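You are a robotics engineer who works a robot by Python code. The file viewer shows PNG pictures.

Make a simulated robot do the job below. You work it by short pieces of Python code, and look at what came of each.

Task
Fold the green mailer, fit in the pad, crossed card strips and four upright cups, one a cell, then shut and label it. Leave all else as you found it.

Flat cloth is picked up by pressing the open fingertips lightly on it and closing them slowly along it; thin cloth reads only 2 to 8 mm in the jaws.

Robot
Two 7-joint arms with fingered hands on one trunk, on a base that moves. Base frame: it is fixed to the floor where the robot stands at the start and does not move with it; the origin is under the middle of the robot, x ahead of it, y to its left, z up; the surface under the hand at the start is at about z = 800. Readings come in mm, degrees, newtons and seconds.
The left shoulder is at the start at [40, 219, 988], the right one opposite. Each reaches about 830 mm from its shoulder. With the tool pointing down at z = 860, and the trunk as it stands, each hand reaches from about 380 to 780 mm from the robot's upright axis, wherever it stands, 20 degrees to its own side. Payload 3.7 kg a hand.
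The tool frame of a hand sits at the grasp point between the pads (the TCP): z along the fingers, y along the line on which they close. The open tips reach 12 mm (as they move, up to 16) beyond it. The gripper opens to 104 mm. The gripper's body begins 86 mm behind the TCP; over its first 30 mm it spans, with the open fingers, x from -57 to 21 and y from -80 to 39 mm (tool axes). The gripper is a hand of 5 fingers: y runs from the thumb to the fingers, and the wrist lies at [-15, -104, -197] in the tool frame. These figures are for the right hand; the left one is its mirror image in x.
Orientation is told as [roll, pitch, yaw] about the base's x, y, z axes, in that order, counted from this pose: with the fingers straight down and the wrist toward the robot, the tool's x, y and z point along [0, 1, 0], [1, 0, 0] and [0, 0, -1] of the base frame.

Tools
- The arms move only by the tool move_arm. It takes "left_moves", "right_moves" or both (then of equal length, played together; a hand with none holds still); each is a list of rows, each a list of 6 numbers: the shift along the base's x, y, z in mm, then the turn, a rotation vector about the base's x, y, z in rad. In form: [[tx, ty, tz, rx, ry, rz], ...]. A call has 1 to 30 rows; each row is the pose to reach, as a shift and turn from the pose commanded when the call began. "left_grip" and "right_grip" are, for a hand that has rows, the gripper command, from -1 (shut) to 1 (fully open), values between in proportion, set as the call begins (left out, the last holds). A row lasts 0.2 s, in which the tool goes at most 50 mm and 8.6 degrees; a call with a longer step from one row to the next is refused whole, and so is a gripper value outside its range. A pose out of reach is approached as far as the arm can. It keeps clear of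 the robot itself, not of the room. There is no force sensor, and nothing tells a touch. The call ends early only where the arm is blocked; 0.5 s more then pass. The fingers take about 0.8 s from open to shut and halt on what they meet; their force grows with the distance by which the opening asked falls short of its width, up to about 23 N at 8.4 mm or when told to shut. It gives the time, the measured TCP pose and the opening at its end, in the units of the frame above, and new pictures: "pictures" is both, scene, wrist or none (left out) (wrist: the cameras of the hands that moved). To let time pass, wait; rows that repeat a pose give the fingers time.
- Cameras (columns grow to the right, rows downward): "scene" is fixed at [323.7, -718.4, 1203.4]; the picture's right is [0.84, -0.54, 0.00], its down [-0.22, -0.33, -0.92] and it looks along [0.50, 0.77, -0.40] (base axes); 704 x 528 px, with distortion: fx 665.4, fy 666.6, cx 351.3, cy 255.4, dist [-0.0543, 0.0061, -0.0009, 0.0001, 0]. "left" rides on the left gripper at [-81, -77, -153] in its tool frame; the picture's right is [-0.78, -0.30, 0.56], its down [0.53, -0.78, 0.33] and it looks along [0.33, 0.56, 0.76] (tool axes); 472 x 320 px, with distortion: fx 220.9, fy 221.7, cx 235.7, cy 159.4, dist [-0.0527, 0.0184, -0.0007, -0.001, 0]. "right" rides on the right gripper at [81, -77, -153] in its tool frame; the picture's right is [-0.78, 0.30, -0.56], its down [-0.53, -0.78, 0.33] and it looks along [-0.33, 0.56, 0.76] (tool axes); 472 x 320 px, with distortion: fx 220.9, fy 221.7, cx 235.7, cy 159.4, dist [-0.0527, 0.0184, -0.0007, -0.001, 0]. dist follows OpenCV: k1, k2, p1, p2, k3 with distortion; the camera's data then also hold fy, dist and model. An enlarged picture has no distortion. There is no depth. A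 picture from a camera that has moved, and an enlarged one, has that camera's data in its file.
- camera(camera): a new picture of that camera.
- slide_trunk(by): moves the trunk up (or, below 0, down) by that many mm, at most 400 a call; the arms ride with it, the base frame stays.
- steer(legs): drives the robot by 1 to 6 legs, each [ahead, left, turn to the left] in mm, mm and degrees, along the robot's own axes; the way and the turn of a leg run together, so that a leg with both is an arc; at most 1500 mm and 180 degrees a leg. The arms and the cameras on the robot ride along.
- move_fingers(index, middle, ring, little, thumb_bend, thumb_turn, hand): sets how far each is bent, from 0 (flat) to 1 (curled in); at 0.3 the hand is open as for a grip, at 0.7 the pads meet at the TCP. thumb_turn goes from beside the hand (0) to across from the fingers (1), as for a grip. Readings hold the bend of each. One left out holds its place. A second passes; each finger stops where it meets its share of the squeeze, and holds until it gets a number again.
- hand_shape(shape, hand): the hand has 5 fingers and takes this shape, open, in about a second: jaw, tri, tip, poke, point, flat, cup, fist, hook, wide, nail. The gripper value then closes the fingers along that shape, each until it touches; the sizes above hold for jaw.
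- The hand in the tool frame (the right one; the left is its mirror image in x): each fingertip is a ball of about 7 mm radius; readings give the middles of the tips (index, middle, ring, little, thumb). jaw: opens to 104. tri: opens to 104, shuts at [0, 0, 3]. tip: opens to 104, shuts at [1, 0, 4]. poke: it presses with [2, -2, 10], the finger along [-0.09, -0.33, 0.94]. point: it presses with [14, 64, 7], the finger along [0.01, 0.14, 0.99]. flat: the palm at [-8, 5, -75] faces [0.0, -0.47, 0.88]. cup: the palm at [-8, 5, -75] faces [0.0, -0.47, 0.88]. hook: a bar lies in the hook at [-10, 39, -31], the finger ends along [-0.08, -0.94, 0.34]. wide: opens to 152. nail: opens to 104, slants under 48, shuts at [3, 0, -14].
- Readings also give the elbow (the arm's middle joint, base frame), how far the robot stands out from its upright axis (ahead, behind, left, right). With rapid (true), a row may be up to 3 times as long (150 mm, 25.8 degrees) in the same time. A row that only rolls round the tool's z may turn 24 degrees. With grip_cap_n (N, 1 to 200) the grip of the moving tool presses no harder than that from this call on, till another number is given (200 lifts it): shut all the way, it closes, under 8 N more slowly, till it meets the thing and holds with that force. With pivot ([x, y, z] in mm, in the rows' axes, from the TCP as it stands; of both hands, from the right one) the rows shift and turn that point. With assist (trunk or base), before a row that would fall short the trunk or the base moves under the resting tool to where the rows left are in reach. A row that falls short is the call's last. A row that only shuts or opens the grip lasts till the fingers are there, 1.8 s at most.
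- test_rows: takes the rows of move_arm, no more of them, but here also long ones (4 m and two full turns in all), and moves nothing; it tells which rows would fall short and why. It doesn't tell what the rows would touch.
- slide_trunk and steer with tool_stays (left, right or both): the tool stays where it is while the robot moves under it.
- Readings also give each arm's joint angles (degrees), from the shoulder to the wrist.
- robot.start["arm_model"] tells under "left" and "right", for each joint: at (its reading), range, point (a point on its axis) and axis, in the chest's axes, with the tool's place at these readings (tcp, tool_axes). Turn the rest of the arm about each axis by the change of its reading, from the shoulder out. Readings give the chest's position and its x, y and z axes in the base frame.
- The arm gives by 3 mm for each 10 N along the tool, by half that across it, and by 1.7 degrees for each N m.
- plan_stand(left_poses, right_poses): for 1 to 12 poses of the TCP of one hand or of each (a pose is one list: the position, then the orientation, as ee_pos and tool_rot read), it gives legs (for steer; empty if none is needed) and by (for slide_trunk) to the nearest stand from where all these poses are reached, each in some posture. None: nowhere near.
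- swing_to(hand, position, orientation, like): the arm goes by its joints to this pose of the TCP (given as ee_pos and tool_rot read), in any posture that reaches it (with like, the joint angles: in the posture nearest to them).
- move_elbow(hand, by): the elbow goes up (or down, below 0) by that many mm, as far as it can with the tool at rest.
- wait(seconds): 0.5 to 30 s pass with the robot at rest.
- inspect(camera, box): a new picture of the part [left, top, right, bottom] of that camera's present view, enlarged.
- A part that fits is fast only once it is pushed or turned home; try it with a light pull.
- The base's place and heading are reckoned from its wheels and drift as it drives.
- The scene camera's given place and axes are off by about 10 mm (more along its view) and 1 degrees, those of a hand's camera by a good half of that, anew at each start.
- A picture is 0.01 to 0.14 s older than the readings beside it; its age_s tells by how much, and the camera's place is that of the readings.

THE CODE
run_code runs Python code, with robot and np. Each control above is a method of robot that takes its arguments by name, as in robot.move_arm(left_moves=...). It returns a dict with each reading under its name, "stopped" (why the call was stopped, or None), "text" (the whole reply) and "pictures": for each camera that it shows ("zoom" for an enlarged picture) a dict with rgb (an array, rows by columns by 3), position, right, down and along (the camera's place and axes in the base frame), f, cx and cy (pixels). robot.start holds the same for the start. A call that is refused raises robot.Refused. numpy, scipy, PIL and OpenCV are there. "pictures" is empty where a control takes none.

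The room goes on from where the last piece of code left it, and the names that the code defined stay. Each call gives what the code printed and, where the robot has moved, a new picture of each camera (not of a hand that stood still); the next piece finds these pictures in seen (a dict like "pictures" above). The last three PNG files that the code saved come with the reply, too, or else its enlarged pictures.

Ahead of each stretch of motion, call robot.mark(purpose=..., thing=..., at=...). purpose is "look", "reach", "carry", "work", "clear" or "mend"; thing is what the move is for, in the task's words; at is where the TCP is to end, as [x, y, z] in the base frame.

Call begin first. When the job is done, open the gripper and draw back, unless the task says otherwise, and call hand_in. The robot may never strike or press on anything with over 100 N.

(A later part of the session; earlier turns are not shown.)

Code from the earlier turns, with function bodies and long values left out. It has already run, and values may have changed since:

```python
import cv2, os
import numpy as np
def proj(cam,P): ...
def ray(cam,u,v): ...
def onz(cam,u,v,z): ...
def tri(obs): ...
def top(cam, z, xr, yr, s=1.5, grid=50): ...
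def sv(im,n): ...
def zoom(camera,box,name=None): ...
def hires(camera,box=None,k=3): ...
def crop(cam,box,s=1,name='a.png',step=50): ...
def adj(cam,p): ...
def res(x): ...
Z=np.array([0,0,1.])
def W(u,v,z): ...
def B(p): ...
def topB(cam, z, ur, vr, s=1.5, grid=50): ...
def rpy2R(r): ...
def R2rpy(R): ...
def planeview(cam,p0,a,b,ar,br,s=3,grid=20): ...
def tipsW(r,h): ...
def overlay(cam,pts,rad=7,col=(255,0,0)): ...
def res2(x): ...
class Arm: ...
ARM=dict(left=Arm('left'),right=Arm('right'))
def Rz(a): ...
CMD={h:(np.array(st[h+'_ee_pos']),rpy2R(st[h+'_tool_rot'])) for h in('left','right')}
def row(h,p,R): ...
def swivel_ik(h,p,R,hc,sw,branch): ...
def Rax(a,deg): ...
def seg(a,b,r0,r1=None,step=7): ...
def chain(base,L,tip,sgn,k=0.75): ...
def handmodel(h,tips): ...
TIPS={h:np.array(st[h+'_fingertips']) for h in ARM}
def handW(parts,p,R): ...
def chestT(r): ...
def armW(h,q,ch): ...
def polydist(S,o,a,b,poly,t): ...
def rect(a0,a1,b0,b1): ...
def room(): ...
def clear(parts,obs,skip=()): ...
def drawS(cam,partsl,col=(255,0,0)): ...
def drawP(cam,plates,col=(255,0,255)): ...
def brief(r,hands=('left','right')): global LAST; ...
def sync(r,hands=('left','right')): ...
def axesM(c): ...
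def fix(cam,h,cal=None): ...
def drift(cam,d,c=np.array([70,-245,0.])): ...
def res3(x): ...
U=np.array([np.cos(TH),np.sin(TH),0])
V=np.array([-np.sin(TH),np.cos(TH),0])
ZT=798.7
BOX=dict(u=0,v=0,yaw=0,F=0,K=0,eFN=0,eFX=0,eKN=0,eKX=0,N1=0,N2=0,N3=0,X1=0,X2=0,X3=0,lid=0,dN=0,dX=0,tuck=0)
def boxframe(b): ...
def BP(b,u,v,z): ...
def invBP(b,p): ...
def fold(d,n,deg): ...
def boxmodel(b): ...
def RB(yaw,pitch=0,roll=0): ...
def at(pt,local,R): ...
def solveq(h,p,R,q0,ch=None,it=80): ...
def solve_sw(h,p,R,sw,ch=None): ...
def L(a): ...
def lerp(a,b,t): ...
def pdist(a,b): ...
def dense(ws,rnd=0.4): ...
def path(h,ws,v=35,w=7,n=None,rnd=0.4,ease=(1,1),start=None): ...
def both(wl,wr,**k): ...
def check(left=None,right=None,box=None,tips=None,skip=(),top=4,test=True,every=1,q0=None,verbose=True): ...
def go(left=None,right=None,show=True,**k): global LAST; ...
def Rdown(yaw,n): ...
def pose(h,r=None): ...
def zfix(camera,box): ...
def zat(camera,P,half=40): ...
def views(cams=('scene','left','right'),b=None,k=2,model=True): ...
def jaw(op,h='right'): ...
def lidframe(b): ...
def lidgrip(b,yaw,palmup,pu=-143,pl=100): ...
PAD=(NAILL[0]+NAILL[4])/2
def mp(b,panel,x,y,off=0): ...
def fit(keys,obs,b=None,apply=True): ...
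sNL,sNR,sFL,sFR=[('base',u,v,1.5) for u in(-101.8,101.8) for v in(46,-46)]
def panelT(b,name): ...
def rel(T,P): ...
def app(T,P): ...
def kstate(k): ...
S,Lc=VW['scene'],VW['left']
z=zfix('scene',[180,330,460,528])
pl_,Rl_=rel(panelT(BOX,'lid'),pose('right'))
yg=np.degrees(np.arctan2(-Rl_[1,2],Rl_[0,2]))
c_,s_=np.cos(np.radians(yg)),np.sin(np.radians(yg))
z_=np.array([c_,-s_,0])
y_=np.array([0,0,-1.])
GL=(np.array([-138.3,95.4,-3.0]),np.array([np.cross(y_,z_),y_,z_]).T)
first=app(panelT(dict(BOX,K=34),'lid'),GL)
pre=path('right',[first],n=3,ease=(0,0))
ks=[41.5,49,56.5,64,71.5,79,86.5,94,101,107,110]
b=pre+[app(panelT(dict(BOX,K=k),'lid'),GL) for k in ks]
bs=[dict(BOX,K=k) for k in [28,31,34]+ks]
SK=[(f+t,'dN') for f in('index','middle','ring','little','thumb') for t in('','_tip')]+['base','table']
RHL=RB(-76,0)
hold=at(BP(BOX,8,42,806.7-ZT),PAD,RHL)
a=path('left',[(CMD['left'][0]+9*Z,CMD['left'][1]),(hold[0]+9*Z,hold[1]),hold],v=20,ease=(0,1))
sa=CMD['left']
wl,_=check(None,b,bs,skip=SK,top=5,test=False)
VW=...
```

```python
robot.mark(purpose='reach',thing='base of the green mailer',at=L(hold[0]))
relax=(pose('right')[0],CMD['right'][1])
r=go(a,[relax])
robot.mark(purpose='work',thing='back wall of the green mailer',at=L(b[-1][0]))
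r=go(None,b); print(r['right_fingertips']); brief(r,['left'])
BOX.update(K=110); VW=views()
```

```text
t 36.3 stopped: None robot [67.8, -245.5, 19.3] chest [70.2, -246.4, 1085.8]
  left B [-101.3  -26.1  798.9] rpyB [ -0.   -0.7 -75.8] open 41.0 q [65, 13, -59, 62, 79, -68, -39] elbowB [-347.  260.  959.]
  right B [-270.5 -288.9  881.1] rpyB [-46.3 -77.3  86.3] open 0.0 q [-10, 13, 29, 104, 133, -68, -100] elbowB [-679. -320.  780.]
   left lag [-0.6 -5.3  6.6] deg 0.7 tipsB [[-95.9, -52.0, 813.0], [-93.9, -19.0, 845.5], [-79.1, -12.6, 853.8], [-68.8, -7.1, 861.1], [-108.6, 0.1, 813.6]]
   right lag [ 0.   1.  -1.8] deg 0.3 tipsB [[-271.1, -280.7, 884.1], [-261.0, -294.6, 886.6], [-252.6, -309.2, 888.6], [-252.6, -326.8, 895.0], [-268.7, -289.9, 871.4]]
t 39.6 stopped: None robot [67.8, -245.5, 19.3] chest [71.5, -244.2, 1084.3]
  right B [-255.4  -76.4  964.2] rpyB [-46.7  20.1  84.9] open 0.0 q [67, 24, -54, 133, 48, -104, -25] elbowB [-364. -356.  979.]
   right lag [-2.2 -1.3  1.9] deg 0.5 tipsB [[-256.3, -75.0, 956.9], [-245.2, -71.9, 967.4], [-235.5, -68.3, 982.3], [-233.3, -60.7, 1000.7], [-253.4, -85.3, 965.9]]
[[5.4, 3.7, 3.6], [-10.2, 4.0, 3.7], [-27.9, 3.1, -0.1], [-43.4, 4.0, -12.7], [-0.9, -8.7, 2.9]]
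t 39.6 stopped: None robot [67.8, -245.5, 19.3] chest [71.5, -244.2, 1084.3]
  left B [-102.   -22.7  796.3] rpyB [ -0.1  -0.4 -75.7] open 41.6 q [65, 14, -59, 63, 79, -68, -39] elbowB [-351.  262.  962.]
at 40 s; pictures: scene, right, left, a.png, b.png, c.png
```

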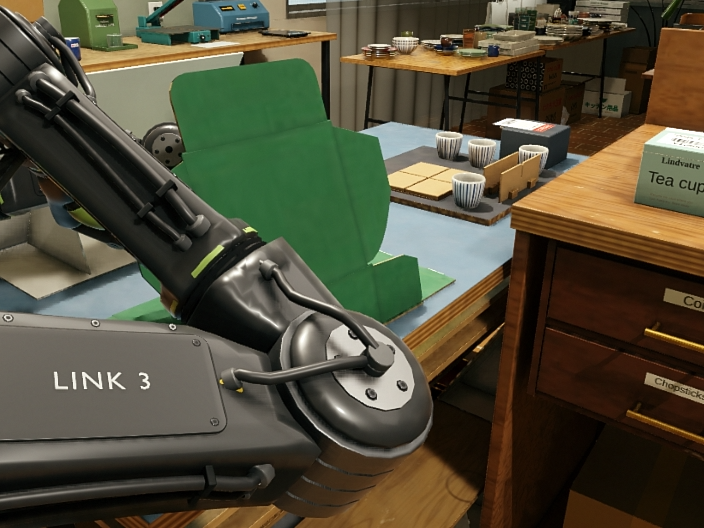

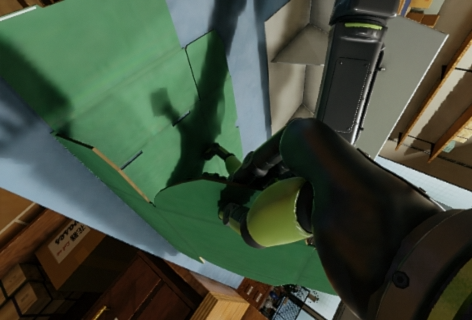

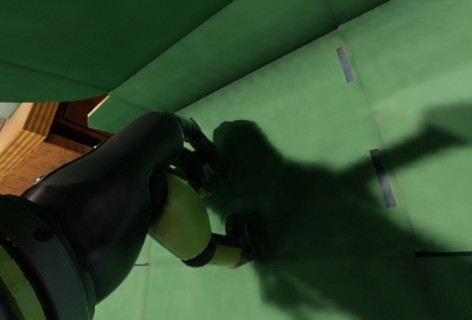

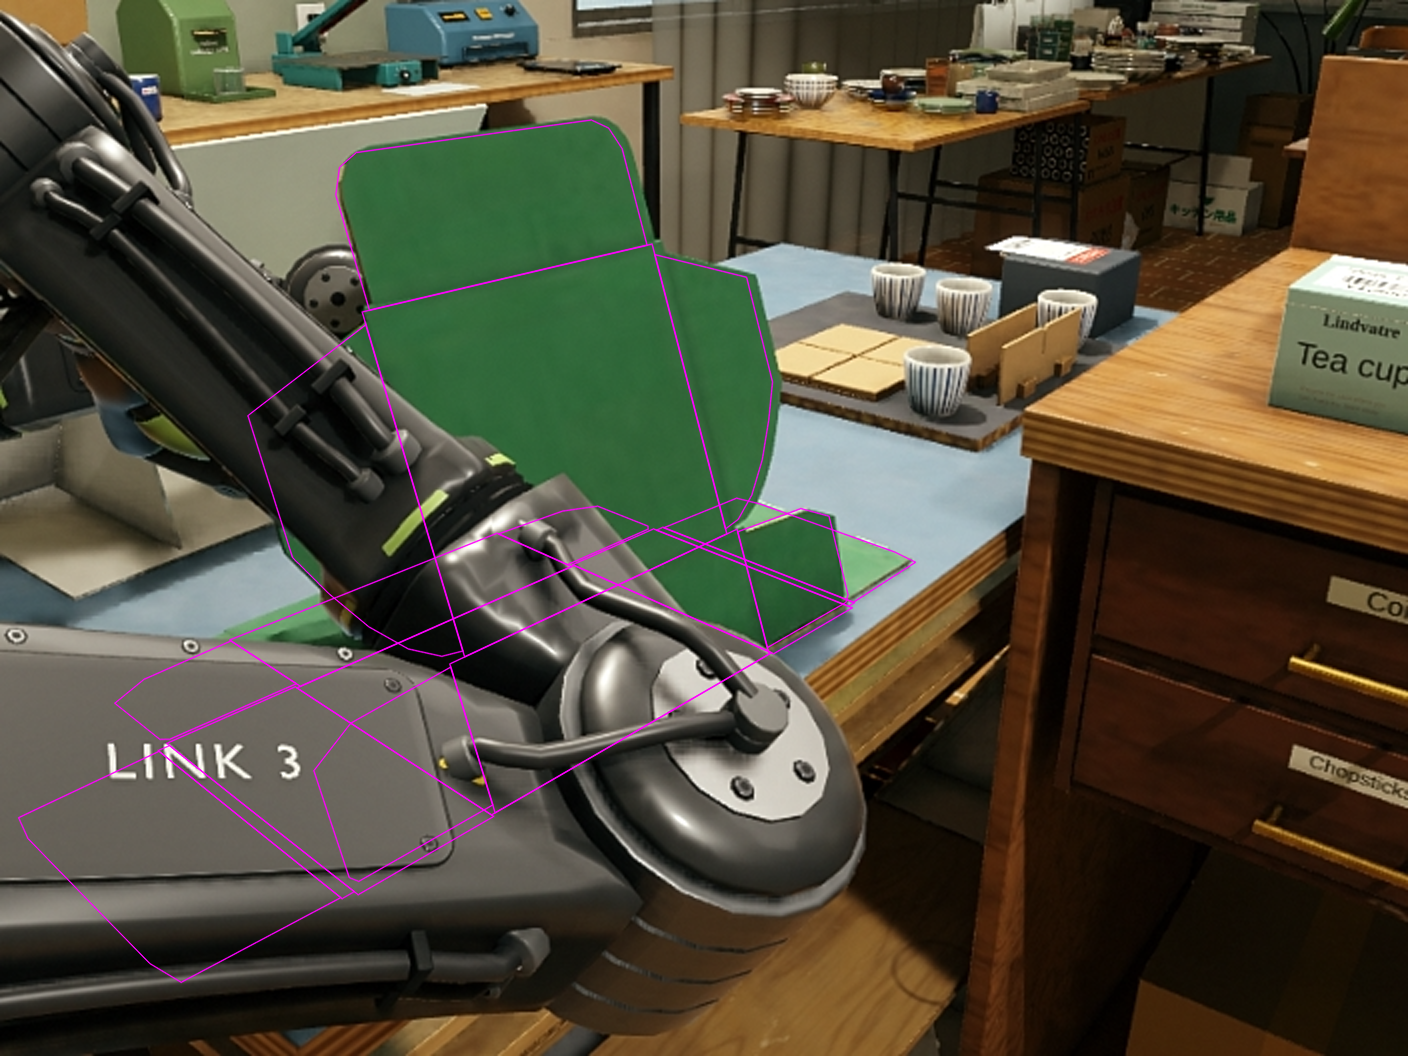

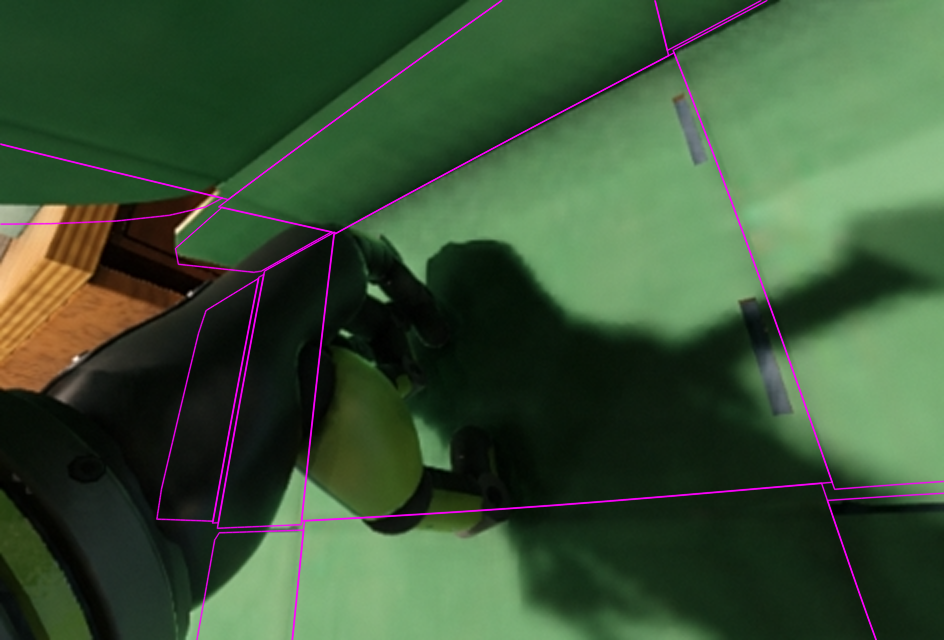

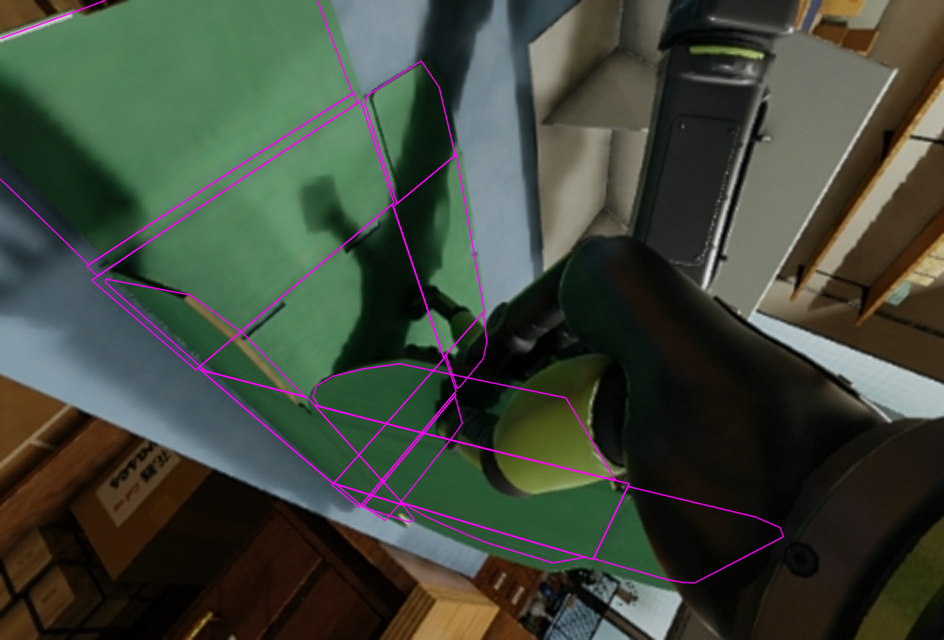

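```python
S,Lc,Rc_=VW['scene'],VW['left'],VW['right']
_=fit(['u','v','yaw','K','lid'],[(Lc,2,(691,130),sNR),(Lc,2,(766,356),sNL),(Rc_,2,(363,238),sNL),(Rc_,2,(267,316),sNR),(Lc,2,(217,187),('K',105,78,1.5)),(Rc_,2,(184,297),('eKN',81.7,60.3,0)),(S,2,(836,516),('eKX',81.7,60.3,-1.5)),(S,2,(661,241),('lid',96,170,-1.5)),(S,2,(755,273),('dX',69.5,138.5,-1.5)),(S,2,(363,306),('lid',-96,170,0))])
K1=BOX['K']
b=[app(panelT(dict(BOX,K=k,lid=0),'lid'),GL) for k in (107,104,101,100)]
robot.mark(purpose='clear',thing='lid of the green mailer',at=L(b[-1][0]))
r=go(None,b,right_grip=0.4)
BOX.update(K=92,lid=0); VW=views()
```

```text
{'u': -114.0, 'v': -57.3, 'yaw': -5.5, 'K': 100.1, 'lid': 10.9} res mm [1.  1.7 1.8 3.1 1.4 0.4 1.1 0.6 1.2 1.1]
t 40.9 stopped: None robot [67.7, -245.5, 19.3] chest [69.8, -245.2, 1084.0]
  right B [-258.1  -98.3  972. ] rpyB [-46.4   9.7  84.5] open 78.3 q [60, 32, -45, 138, 50, -95, -24] elbowB [-392. -397.  960.]
   right lag [-1.3 -1.3  1.4] deg 0.4 tipsB [[-254.5, -58.4, 957.0], [-243.9, -58.5, 969.5], [-233.7, -53.6, 984.4], [-233.7, -51.0, 1003.7], [-267.1, -159.8, 982.1]]
at 41 s; pictures: scene, right, a.png, b.png, c.png
```

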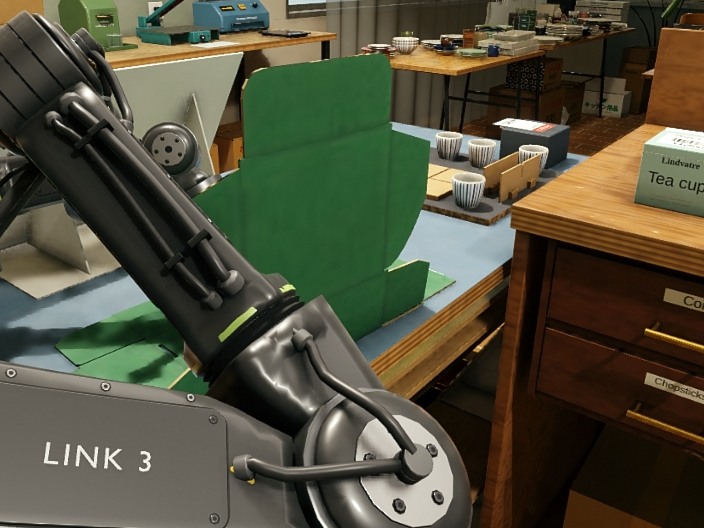

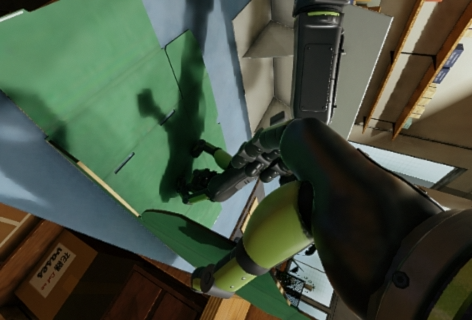

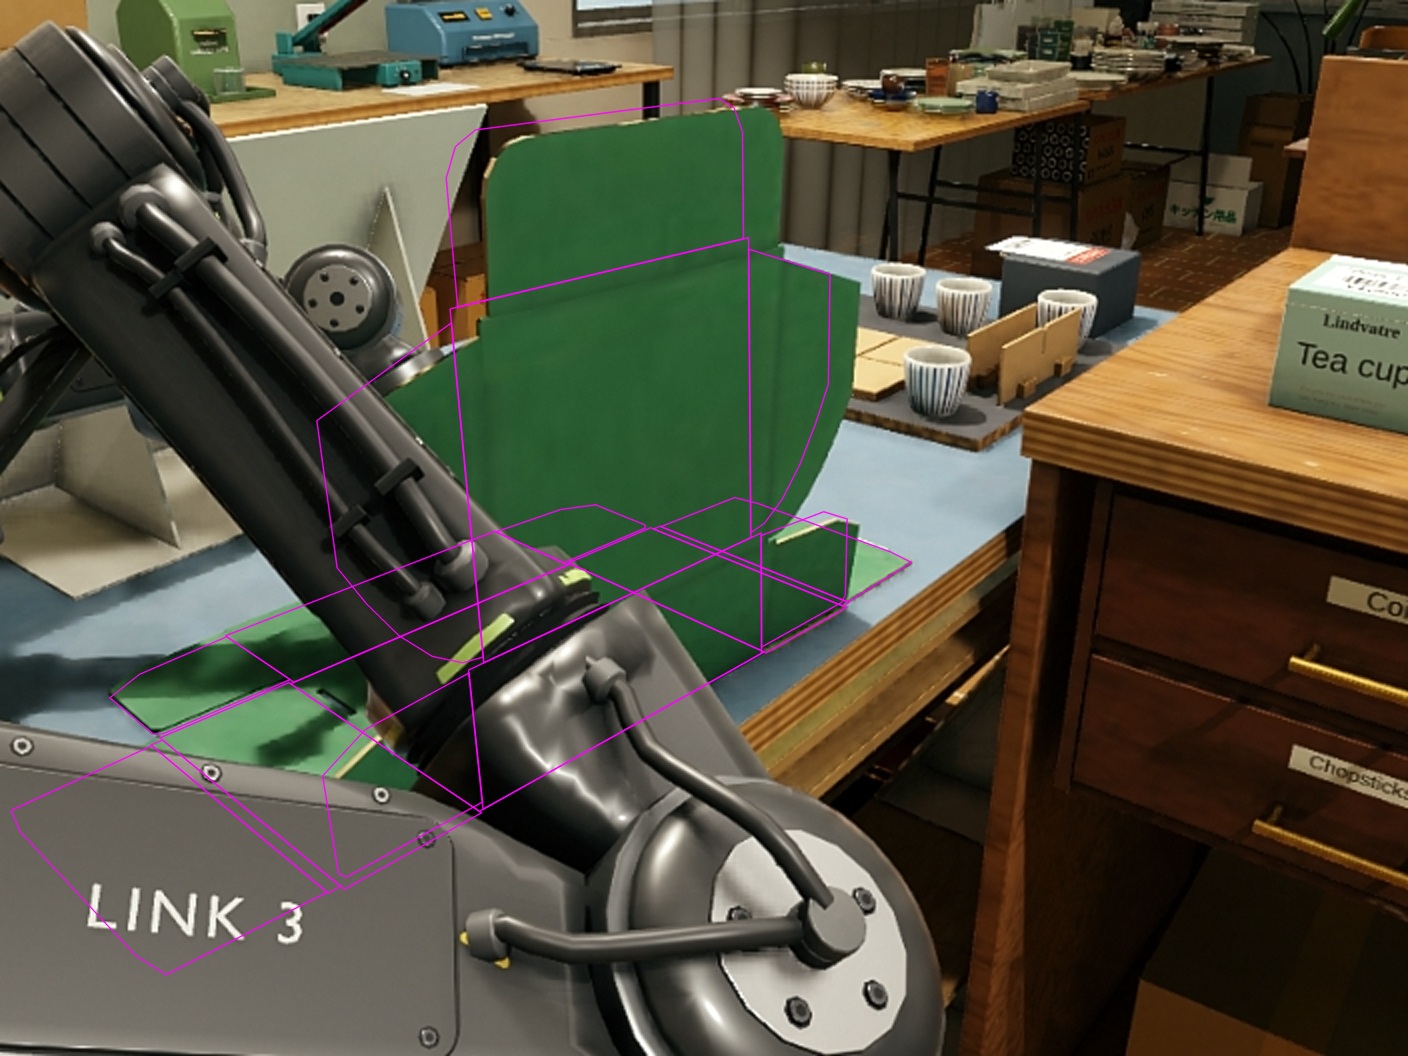

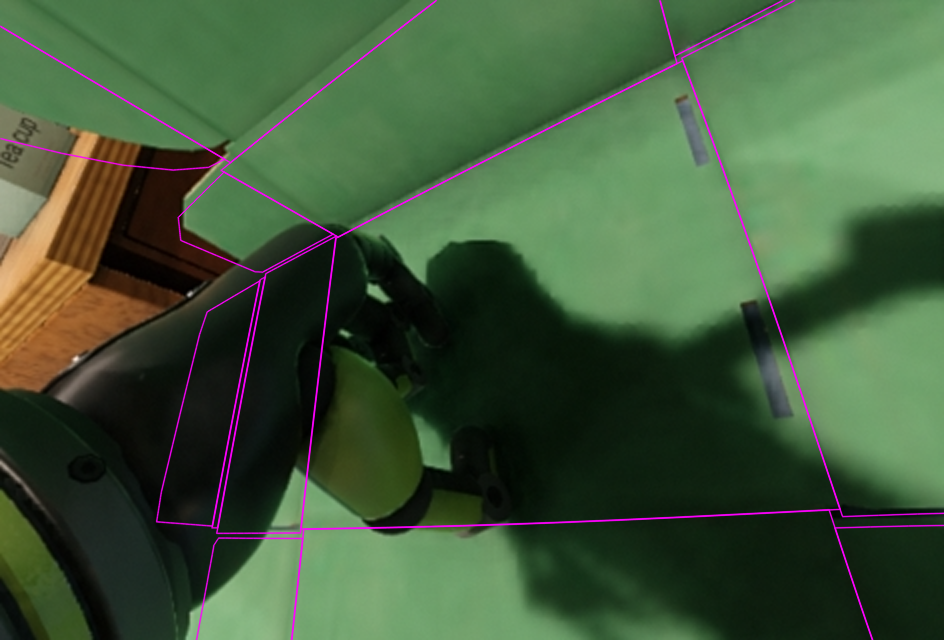

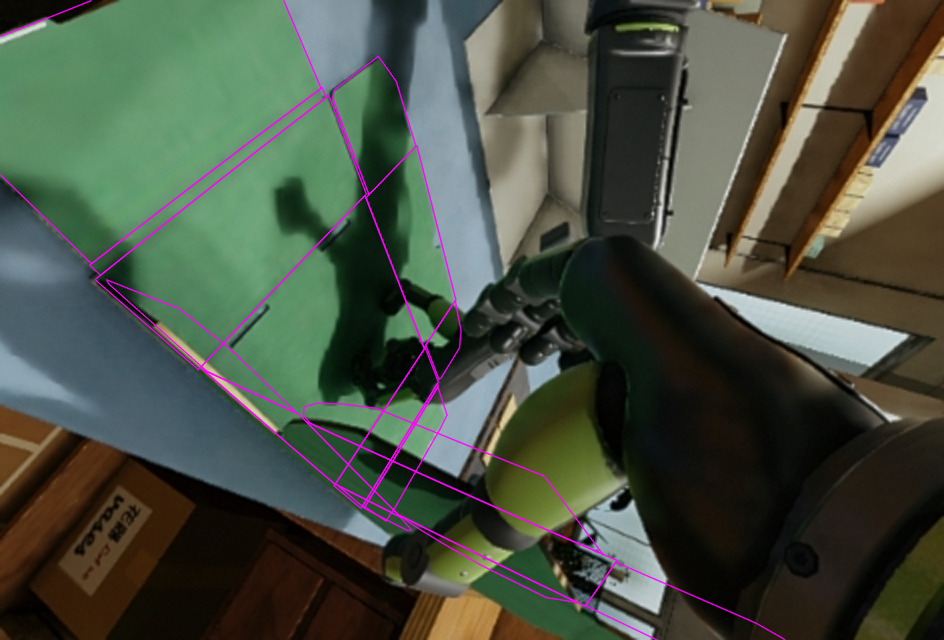

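```python
S,Lc,Rc_=VW['scene'],VW['left'],VW['right']
_=fit(['u','v','yaw','K','lid'],[(Lc,2,(693,131),sNR),(Lc,2,(767,359),sNL),(Rc_,2,(333,235),sNL),(Rc_,2,(250,326),sNR),(Lc,2,(229,143),('K',105,78,1.5)),(Rc_,2,(158,326),('eKN',81.7,60.3,0)),(S,2,(859,525),('eKX',81.7,60.3,-1.5)),(S,2,(784,245),('lid',96,170,-1.5)),(S,2,(860,281),('dX',69.5,138.5,-1.5)),(S,2,(478,320),('lid',-96,170,0))])
print(invBP(BOX,tipsW(LAST,'right')).round(1), rel(panelT(BOX,'lid'),(tipsW(LAST,'right')[4],np.eye(3)))[0])
z=zfix('right',[120,190,290,320]); sv(cv2.resize(z['rgb'],None,fx=2,fy=2,interpolation=cv2.INTER_CUBIC),'a.png')
z=zfix('scene',[150,130,290,260]); sv(z['rgb'],'b.png')
```

```text
{'u': -115.2, 'v': -59.8, 'yaw': -5.8, 'K': 83.5, 'lid': 5.8} res mm [1.3 1.3 2.2 0.9 3.8 1.2 3.  1.  0.9 0.4]
[[-138.7  -12.8  158.3]
 [-128.1  -11.8  170.8]
 [-118.5   -5.9  185.7]
 [-118.7   -3.3  205. ]
 [-140.9 -114.9  183.4]] [-140.85526802  104.4350596    18.40070149]
at 41 s; pictures: a.png, b.png
```

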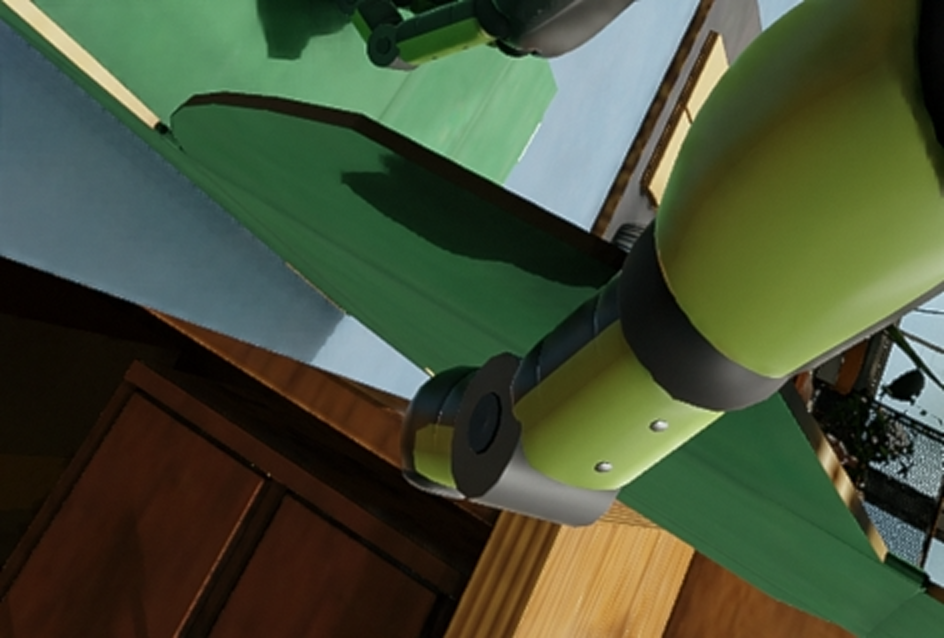

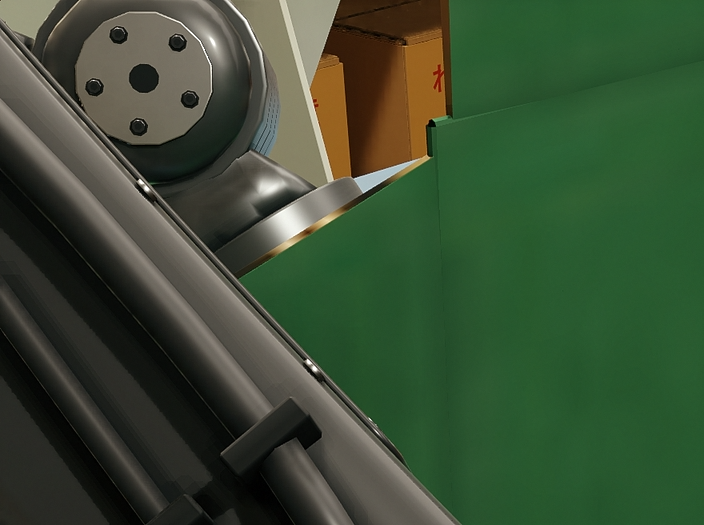

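```python
def RBb(yaw,pitch=0,roll=0): return RB(yaw+BOX['yaw'],pitch,roll)
BOX['dN']=4
p0,R0_=CMD['right']
w1=(p0-55*R0_[:,2]-15*V,R0_)
w2=(BP(BOX,-235,-160,75),RBb(52,-30))
b=path('right',[w1,w2],v=36)
_=check(None,b,BOX,top=5,skip=['base'])
```

```text
12 rows; closest: [(-3.7, 'r:little_tip', 'dN', 6), (-0.4, 'r:little', 'dN', 6), (1.4, 'r:ring_tip', 'dN', 6), (3.4, 'r:ring', 'dN', 6), (9.0, 'r:thumb', 'dN', 0)]
  arm: [(72.8, 'r:wrist', 'dN', 0), (79.7, 'l:cam', 'r:ring', 0), (81.5, 'l:cam', 'r:ring_tip', 0)]
   right q [-4, 4, 33, 142, 75, -98, -37] elbow [-645. -269.  768.]
  IK short [('right', 1, 3, 1), ('right', 2, 10, 3), ('right', 3, 15, 5), ('right', 4, 20, 6), ('right', 5, 23, 7), ('right', 6, 24, 7)]
   ['right hand would fall short: row 3, 4, 5, 6, 7, 8, 9, 10, 11, 12 (row 3: joint 4 at its end (1 is at the shoulder); short by 16.0 mm and 6.0 degrees; the last pose is in reach with the trunk moved by 50.0 mm; with assist the robot looks for a place from which the rows are in reach)']
at 41 s; pictures: scene
```

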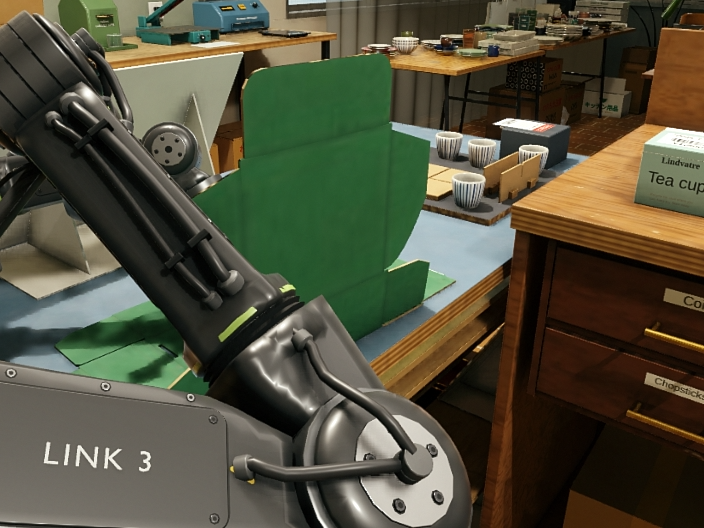

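```python
robot.mark(purpose='reach',thing='back wall of the green mailer',at=L(CMD['right'][0]))
lagL=pose('left')[0]-CMD['left'][0]; print(lagL)
r=robot.slide_trunk(by=100,tool_stays='both'); brief(r); print(r['text'][:200])
print(pose('left')[0]-CMD['left'][0], pose('right')[0]-CMD['right'][0], B(tipsW(r,'left')).round(1)[[0,4]])
sync(r,['right'])
p0,R0_=CMD['right']
w1=(p0-60*R0_[:,2]-20*U-10*Z,R0_)
w2=(BP(BOX,-245,-110,110),RBb(60,-15,-15))
w3=(BP(BOX,-225,-170,60),RBb(52,-30))
b=path('right',[w1,w2,w3],v=36)
_=check(None,b,BOX,top=5,skip=['base'])
```

```text
[-1.07706804 -2.30876681  4.15      ]
t 43.3 stopped: None robot [67.7, -245.5, 19.3] chest [70.9, -245.5, 1184.3]
  left B [-101.9  -23.2  796.7] rpyB [ -0.1  -0.4 -75.7] open 39.4 q [58, 10, -60, 51, 79, -60, -50] elbowB [-365.  234. 1025.]
  right B [-256.2  -97.4  972. ] rpyB [-46.3   9.8  84.5] open 70.3 q [44, 38, -53, 138, 33, -81, -27] elbowB [-445. -421. 1007.]
clock: 43.3
left_ee_pos: [612.9, -57.9, 796.7]
left_tool_rot: [-0.1, -0.4, -56.3]
left_opening: 39.4
left_shape: nail
left_bend: [0.66, 0.93, 0.95, 0.96, 0.44, 1.0]
left_fingertips: [[-1.8, 25.6, -14.
[-0.27706804 -2.60876681  4.45      ] [ 0.68607418 -0.18014352  1.35831861] [[ -97.3  -48.3  811.3]
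 [-110.2    2.9  811.4]]
13 rows; closest: [(-8.6, 'r:thumb_tip', 'dN', 0), (-7.8, 'r:thumb', 'dN', 0), (18.0, 'r:little_tip', 'dN', 8), (19.5, 'r:little', 'dN', 8), (27.6, 'r:ring', 'dN', 8)]
  arm: [(71.8, 'r:wrist', 'dN', 0), (76.3, 'l:cam', 'r:ring', 0), (78.2, 'l:cam', 'r:ring_tip', 0)]
   right q [-9, -17, 40, 132, 62, -100, -69] elbow [-673. -158.  879.]
  IK short [('right', 1, 14, 3), ('right', 2, 24, 6), ('right', 3, 29, 7), ('right', 4, 33, 8), ('right', 5, 35, 8), ('right', 6, 35, 8)]
   ['right hand would fall short: row 2, 3, 4, 5, 6, 7, 8, 9, 10, 11, 12, 13 (row 2: joint 4 at its end (1 is at the shoulder); short by 17.0 mm and 0.0 degrees; another posture of the arm reaches the last pose; with assist the robot looks for a place from which the rows are in reach)']
at 43 s; pictures: scene, right
```

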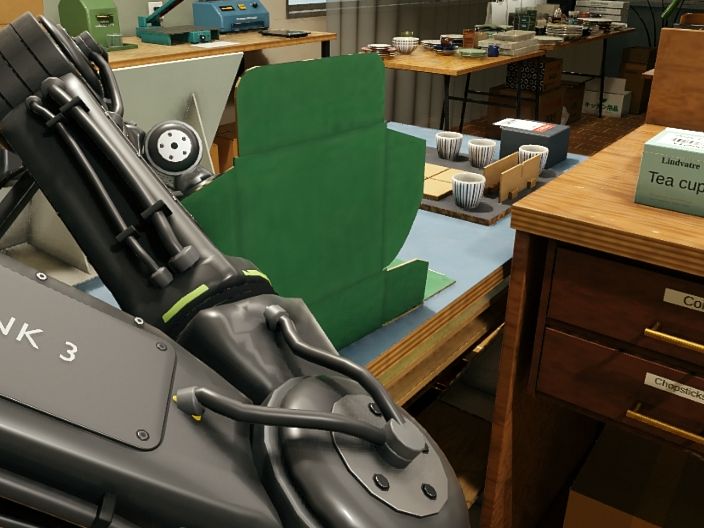

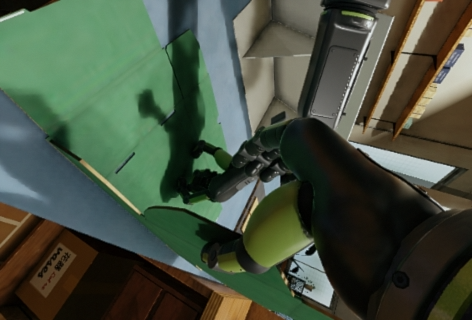

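```python
def wristd(h,P):
    c,Rc=chestT(LAST); s=Rc@ARM[h].pt[1]+c; return np.linalg.norm(P[0]+P[1]@[-15 if h=='right' else 15,-104.5,-197.2]-s)
print(wristd('right',CMD['right']))
POINT=np.array([[14,64,7],[-9,-4,-47],[-25,-7,-55],[-36,-9,-60],[5,-5,-35.]]); IDX=POINT[0]
BOX['K']=85
w1=(BP(BOX,-195,-60,150),RBb(88,5,-25))
w2=(BP(BOX,-240,-85,95),RBb(80,0,-10))
w3=(BP(BOX,-225,-175,45),RBb(62,-22))
b=path('right',[w1,w2,w3],v=36); print([round(wristd('right',x)) for x in b])
_=check(None,b,BOX,top=5,skip=['base'],tips=dict(right=jaw(85)))
```

```text
259.4702931710757
[258, 255, 254, 252, 249, 248, 248, 254, 266, 283, 298, 306]
12 rows; closest: [(2.6, 'r:thumb', 'dN', 0), (5.7, 'r:thumb_tip', 'dN', 0), (12.5, 'r:ring_tip', 'eKN', 8), (16.4, 'r:middle_tip', 'eKN', 8), (17.4, 'r:ring', 'eKN', 8)]
  arm: [(58.5, 'r:wrist', 'dN', 0), (68.5, 'l:cam', 'r:ring', 0), (68.6, 'l:cam', 'r:ring_tip', 0)]
   right q [-9, 78, -31, 128, 92, -13, -43] elbow [-635. -546. 1105.]
   ['every row is in reach']
at 43 s; pictures: scene
```

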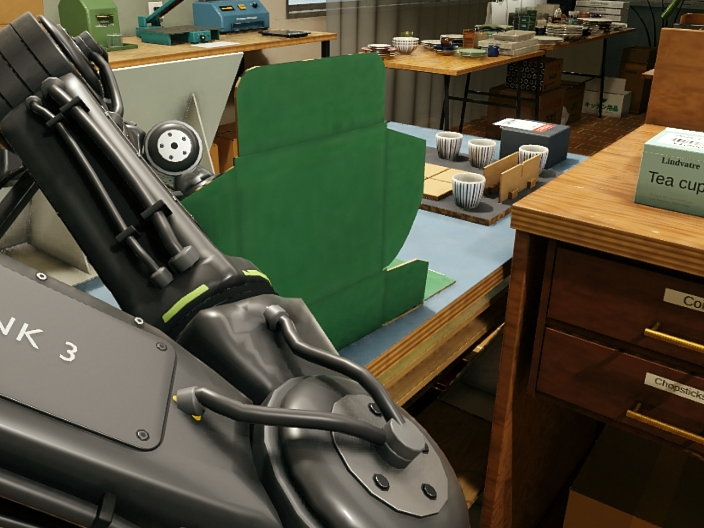

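```python
w2=(BP(BOX,-238,-100,80),RBb(72,-5,-8))
b=path('right',[w1,w2],v=36); print([round(wristd('right',x)) for x in b])
wl,q=check(None,b,BOX,top=5,skip=['base'],tips=dict(right=jaw(85)))
robot.mark(purpose='clear',thing='lid of the green mailer',at=L(b[-1][0]))
r=go(None,b,right_grip=0.7)
r=robot.hand_shape(shape='point',hand='right'); brief(r); print(r['right_fingertips'],r['right_bend'])
VW=views()
```

```text
[258, 255, 254, 251, 248, 245, 244, 245, 246]
9 rows; closest: [(2.4, 'r:thumb', 'dN', 0), (5.6, 'r:thumb_tip', 'dN', 0), (21.0, 'r:palm', 'dN', 6), (21.2, 'r:little', 'dN', 8), (33.5, 'r:ring_tip', 'eKN', 8)]
  arm: [(58.4, 'r:wrist', 'dN', 0), (68.4, 'l:cam', 'r:ring', 0), (68.5, 'l:cam', 'r:ring_tip', 0)]
   right q [16, 53, -38, 140, 49, -64, -6] elbow [-570. -485.  996.]
   ['every row is in reach']
t 45.6 stopped: None robot [67.7, -245.5, 19.3] chest [69.4, -245.8, 1183.0]
  right B [-363.3 -135.   878.2] rpyB [-8.  -4.8 66.1] open 87.0 q [16, 53, -38, 141, 49, -64, -5] elbowB [-569. -488.  996.]
   right lag [-1.2  0.  -0.5] deg 0.2 tipsB [[-347.6, -84.9, 877.2], [-332.5, -93.2, 880.0], [-318.1, -98.3, 886.2], [-308.9, -109.3, 903.0], [-383.2, -182.3, 870.4]]
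t 47.2 stopped: None robot [67.7, -245.5, 19.3] chest [69.6, -245.7, 1183.0]
  left B [-103.1  -22.1  796.1] rpyB [ -0.1  -0.3 -75.9] open 40.2 q [58, 10, -60, 51, 79, -60, -50] elbowB [-365.  234. 1025.]
  right B [-363.2 -135.   878.4] rpyB [-8.1 -4.7 66.1] open 0.0 q [16, 53, -38, 141, 49, -64, -5] elbowB [-569. -488.  996.]
[[14.3, 63.7, -0.2], [-9.7, -7.9, -51.8], [-25.2, -9.9, -60.2], [-35.5, -9.2, -63.1], [18.3, 32.6, -29.2]] [0.27, 0.96, 0.98, 0.97, 1.0, 0.59]
at 47 s; pictures: scene, right, a.png, b.png, c.png
```

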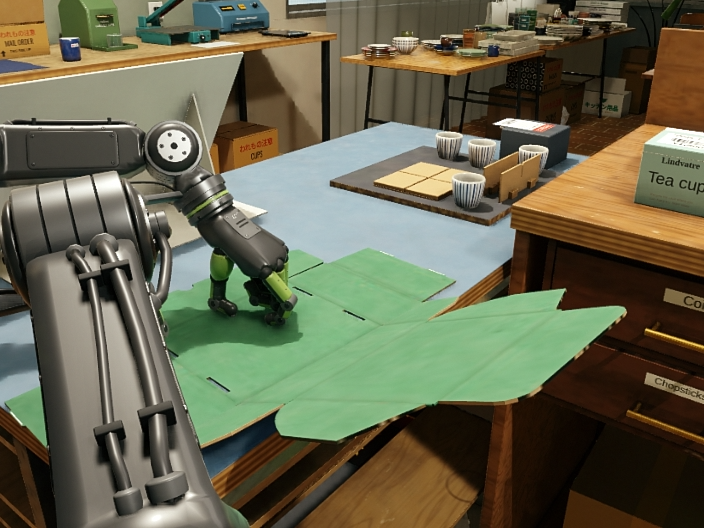

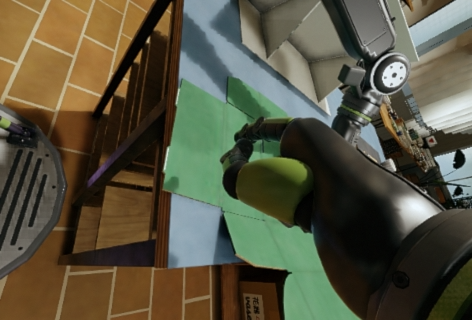

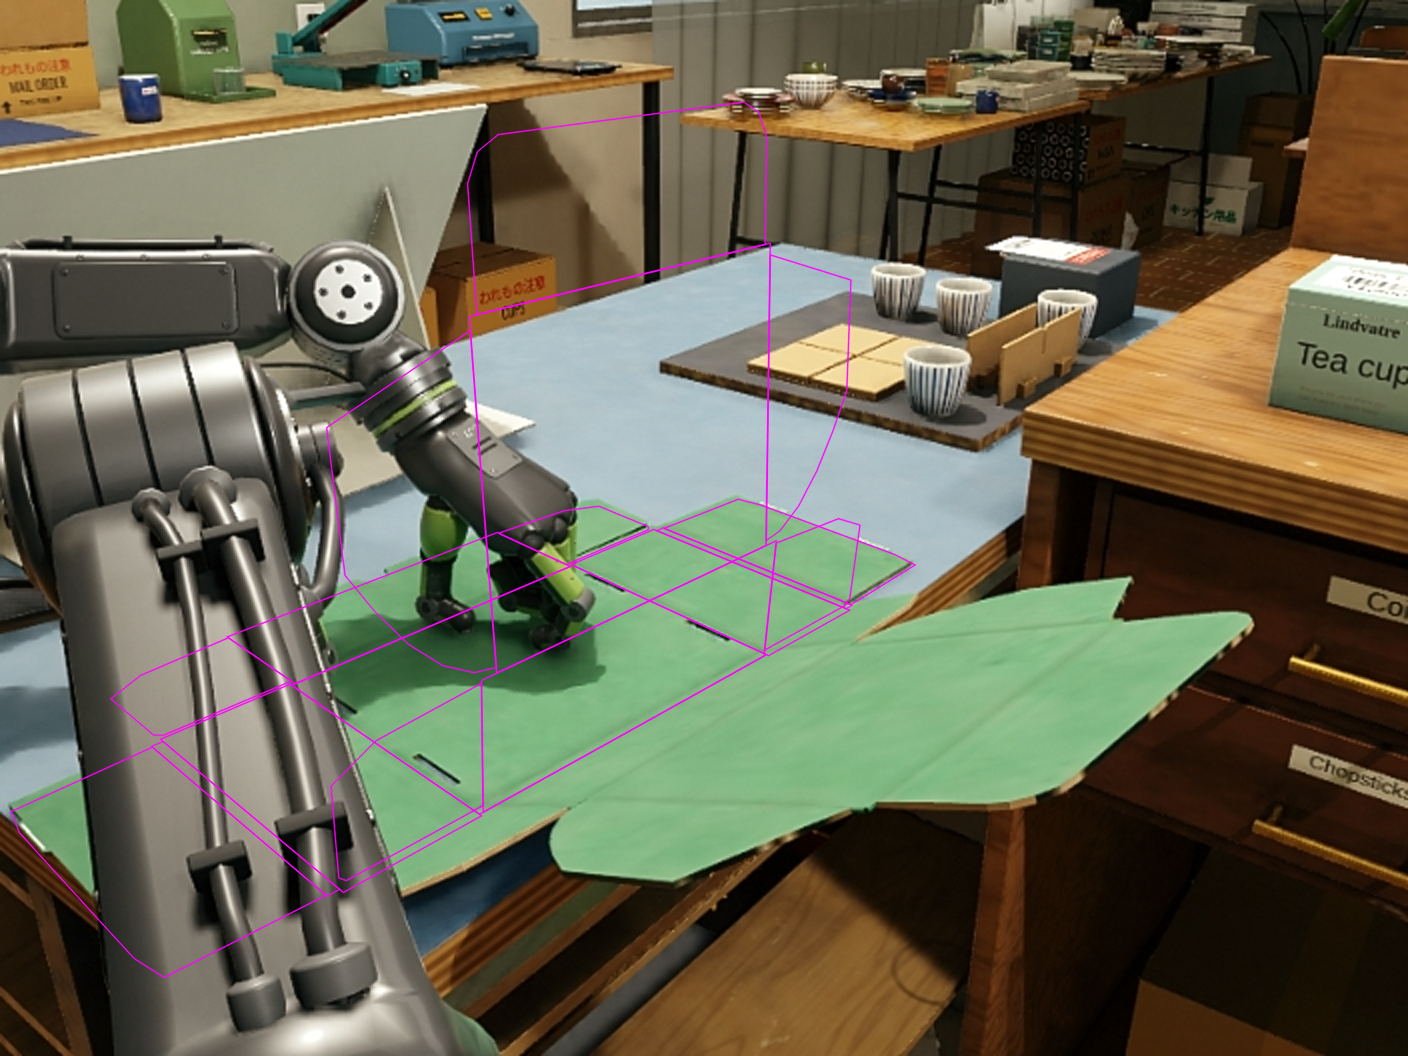

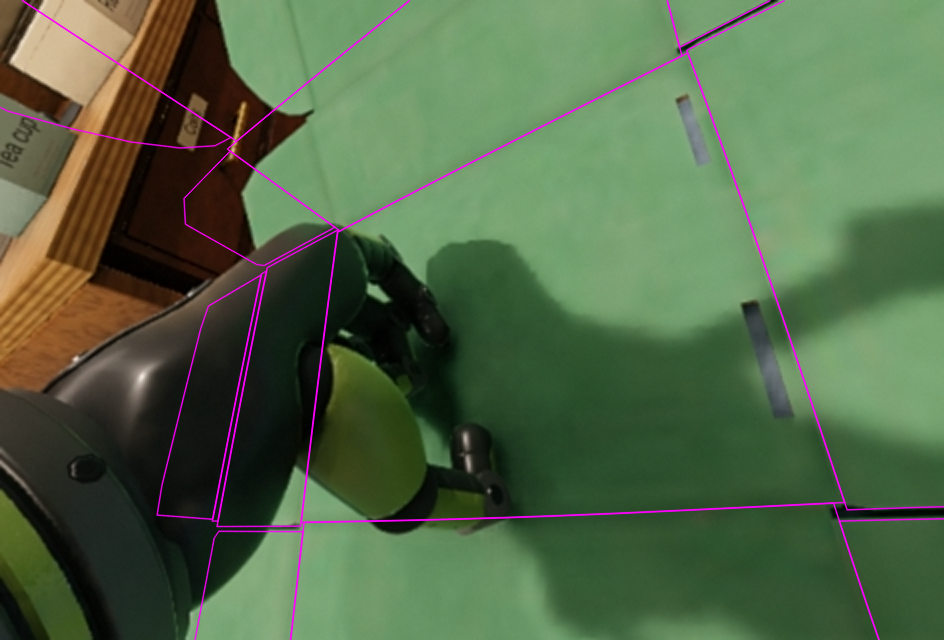

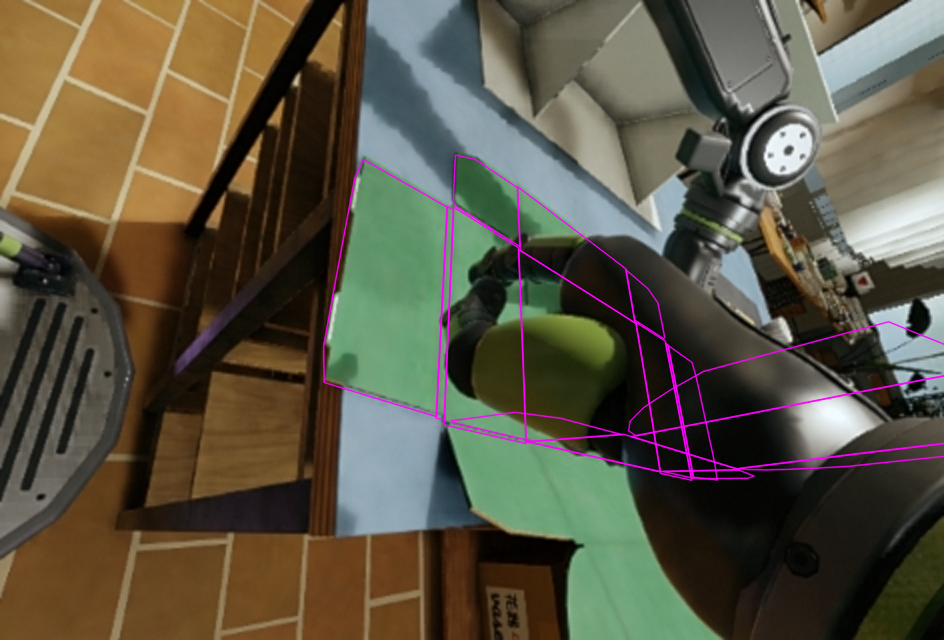

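```python
S,Lc,Rc_=VW['scene'],VW['left'],VW['right']
BOX.update(K=26,lid=0,dN=0)
_=fit(['u','v','yaw','K','lid','dN','tuck'],[(Lc,2,(693,131),sNR),(Lc,2,(767,359),sNL),(S,2,(437,768),sNR),(S,2,(708,630),sFR),(S,2,(604,582),sFL),(Lc,2,(312,112),('lid',96,1,1.5)),(S,2,(857,641),('lid',96,1,1.5)),(S,2,(1131,577),('dX',69.5,138.5,1.5)),(S,2,(1125,619),('lid',96,170,1.5)),(S,2,(869,806),('lid',-96,170,1.5)),(S,2,(673,881),('dN',69.5,138.5,1.5)),(S,2,(563,871),('dN',69.5,74,1.5)),(Rc_,2,(471,511),('eKN',81.7,60.3,1.5)),(S,2,(1247,613),('tuck',86,66,1.5))])
VW=views(('scene',))
```

```text
{'u': -113.8, 'v': -57.7, 'yaw': -5.8, 'K': 27.0, 'lid': -1.3, 'dN': 3.8, 'tuck': 0.9} res mm [0.6 1.1 1.2 0.5 1.4 1.6 4.5 1.2 0.4 0.8 0.7 0.7 3.1 2.5]
at 47 s; pictures: a.png
```

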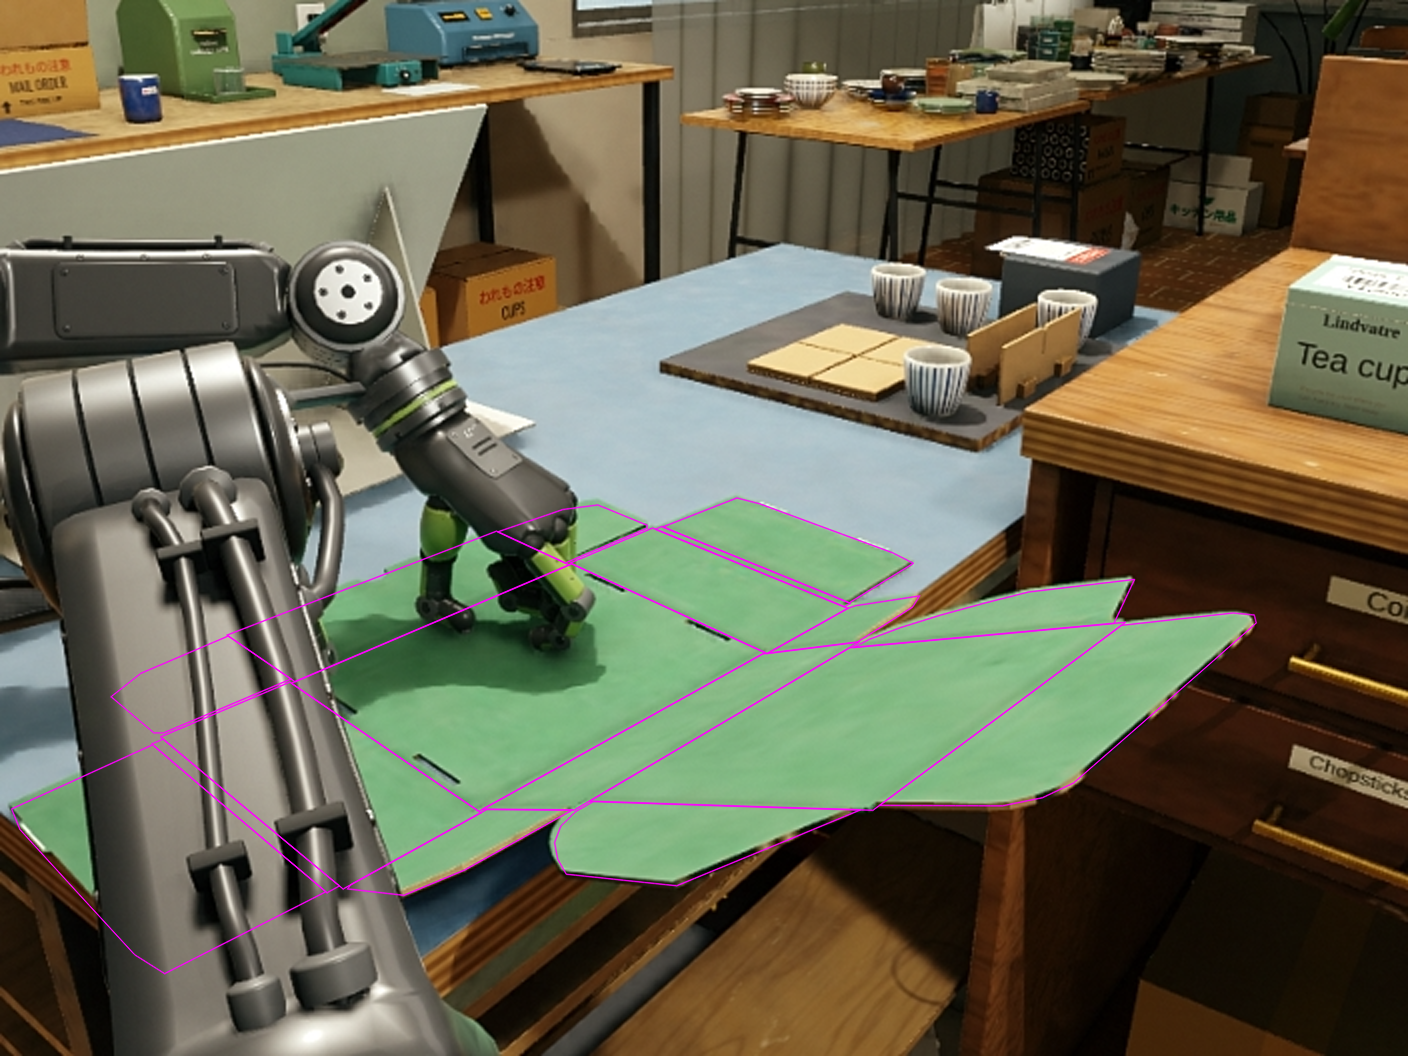

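```python
POINT=TIPS['right'].copy(); IDX=POINT[0].copy(); THB=np.array([-2,-26.5,-15.])
RHR=RBb(40,-5)
hr=at(BP(BOX,-55,-48,804.5-ZT),IDX,RHR)
b=path('right',[at(BP(BOX,-120,-55,65),IDX,RBb(50,-5)),(hr[0]+25*Z,RHR),hr],v=30)
_=check(None,b,BOX,top=5,skip=['base','table'])
qr=_[1]['right']; sr=CMD['right']; CMD['right']=hr
for yaw,uu in ((-56,-88),(-48,-88),(-40,-88)):
    RF=RBb(yaw,-8)
    a=path('left',[(CMD['left'][0]+30*Z,CMD['left'][1]),at(BP(BOX,uu,150,30),THB,RF),at(BP(BOX,uu-3,180,25),THB,RF),at(BP(BOX,uu-3,180,10),THB,RF)],v=30)
    _=check(a,None,BOX,top=3,skip=['base','table','F'],q0=dict(right=qr),test=False)
CMD['right']=sr
```

```text
8 rows; closest: [(9.7, 'r:ring', 'K', 7), (10.8, 'r:middle', 'K', 7), (12.9, 'r:little', 'K', 7), (15.6, 'r:middle', 'eKN', 7), (16.1, 'r:thumb', 'K', 7)]
  arm: [(67.5, 'l:index', 'r:index', 6), (69.3, 'l:index', 'r:index_tip', 6), (73.3, 'l:palm', 'r:index', 5)]
   right q [20, 36, -37, 110, 35, -60, 9] elbow [-533. -413.  941.]
   ['every row is in reach']
8 rows; closest: [(5.7, 'l:fore', 'stand', 6), (16.2, 'l:thumb_tip', 'eFN', 7), (18.9, 'l:thumb', 'eFN', 7)]
  arm: [(5.7, 'l:fore', 'stand', 6), (25.9, 'l:wrist', 'stand', 6), (51.9, 'l:fore', 'gusN', 7)]
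   left q [41, 40, -54, 88, 78, -48, -34] elbow [-463.  392. 1000.]
8 rows; closest: [(15.3, 'l:fore', 'stand', 6), (16.1, 'l:thumb_tip', 'eFN', 7), (18.1, 'l:thumb', 'eFN', 7)]
  arm: [(15.3, 'l:fore', 'stand', 6), (30.7, 'l:wrist', 'stand', 6), (64.9, 'l:wrist', 'gusN', 7)]
   left q [40, 42, -56, 92, 69, -44, -20] elbow [-468.  397. 1001.]
8 rows; closest: [(16.0, 'l:thumb_tip', 'eFN', 7), (17.2, 'l:thumb', 'eFN', 7), (26.2, 'l:fore', 'stand', 6)]
  arm: [(26.2, 'l:fore', 'stand', 6), (37.4, 'l:wrist', 'stand', 6), (71.5, 'l:index', 'r:index', 0)]
   left q [39, 42, -56, 95, 58, -43, -5] elbow [-473.  401. 1001.]
at 47 s; pictures: scene
```

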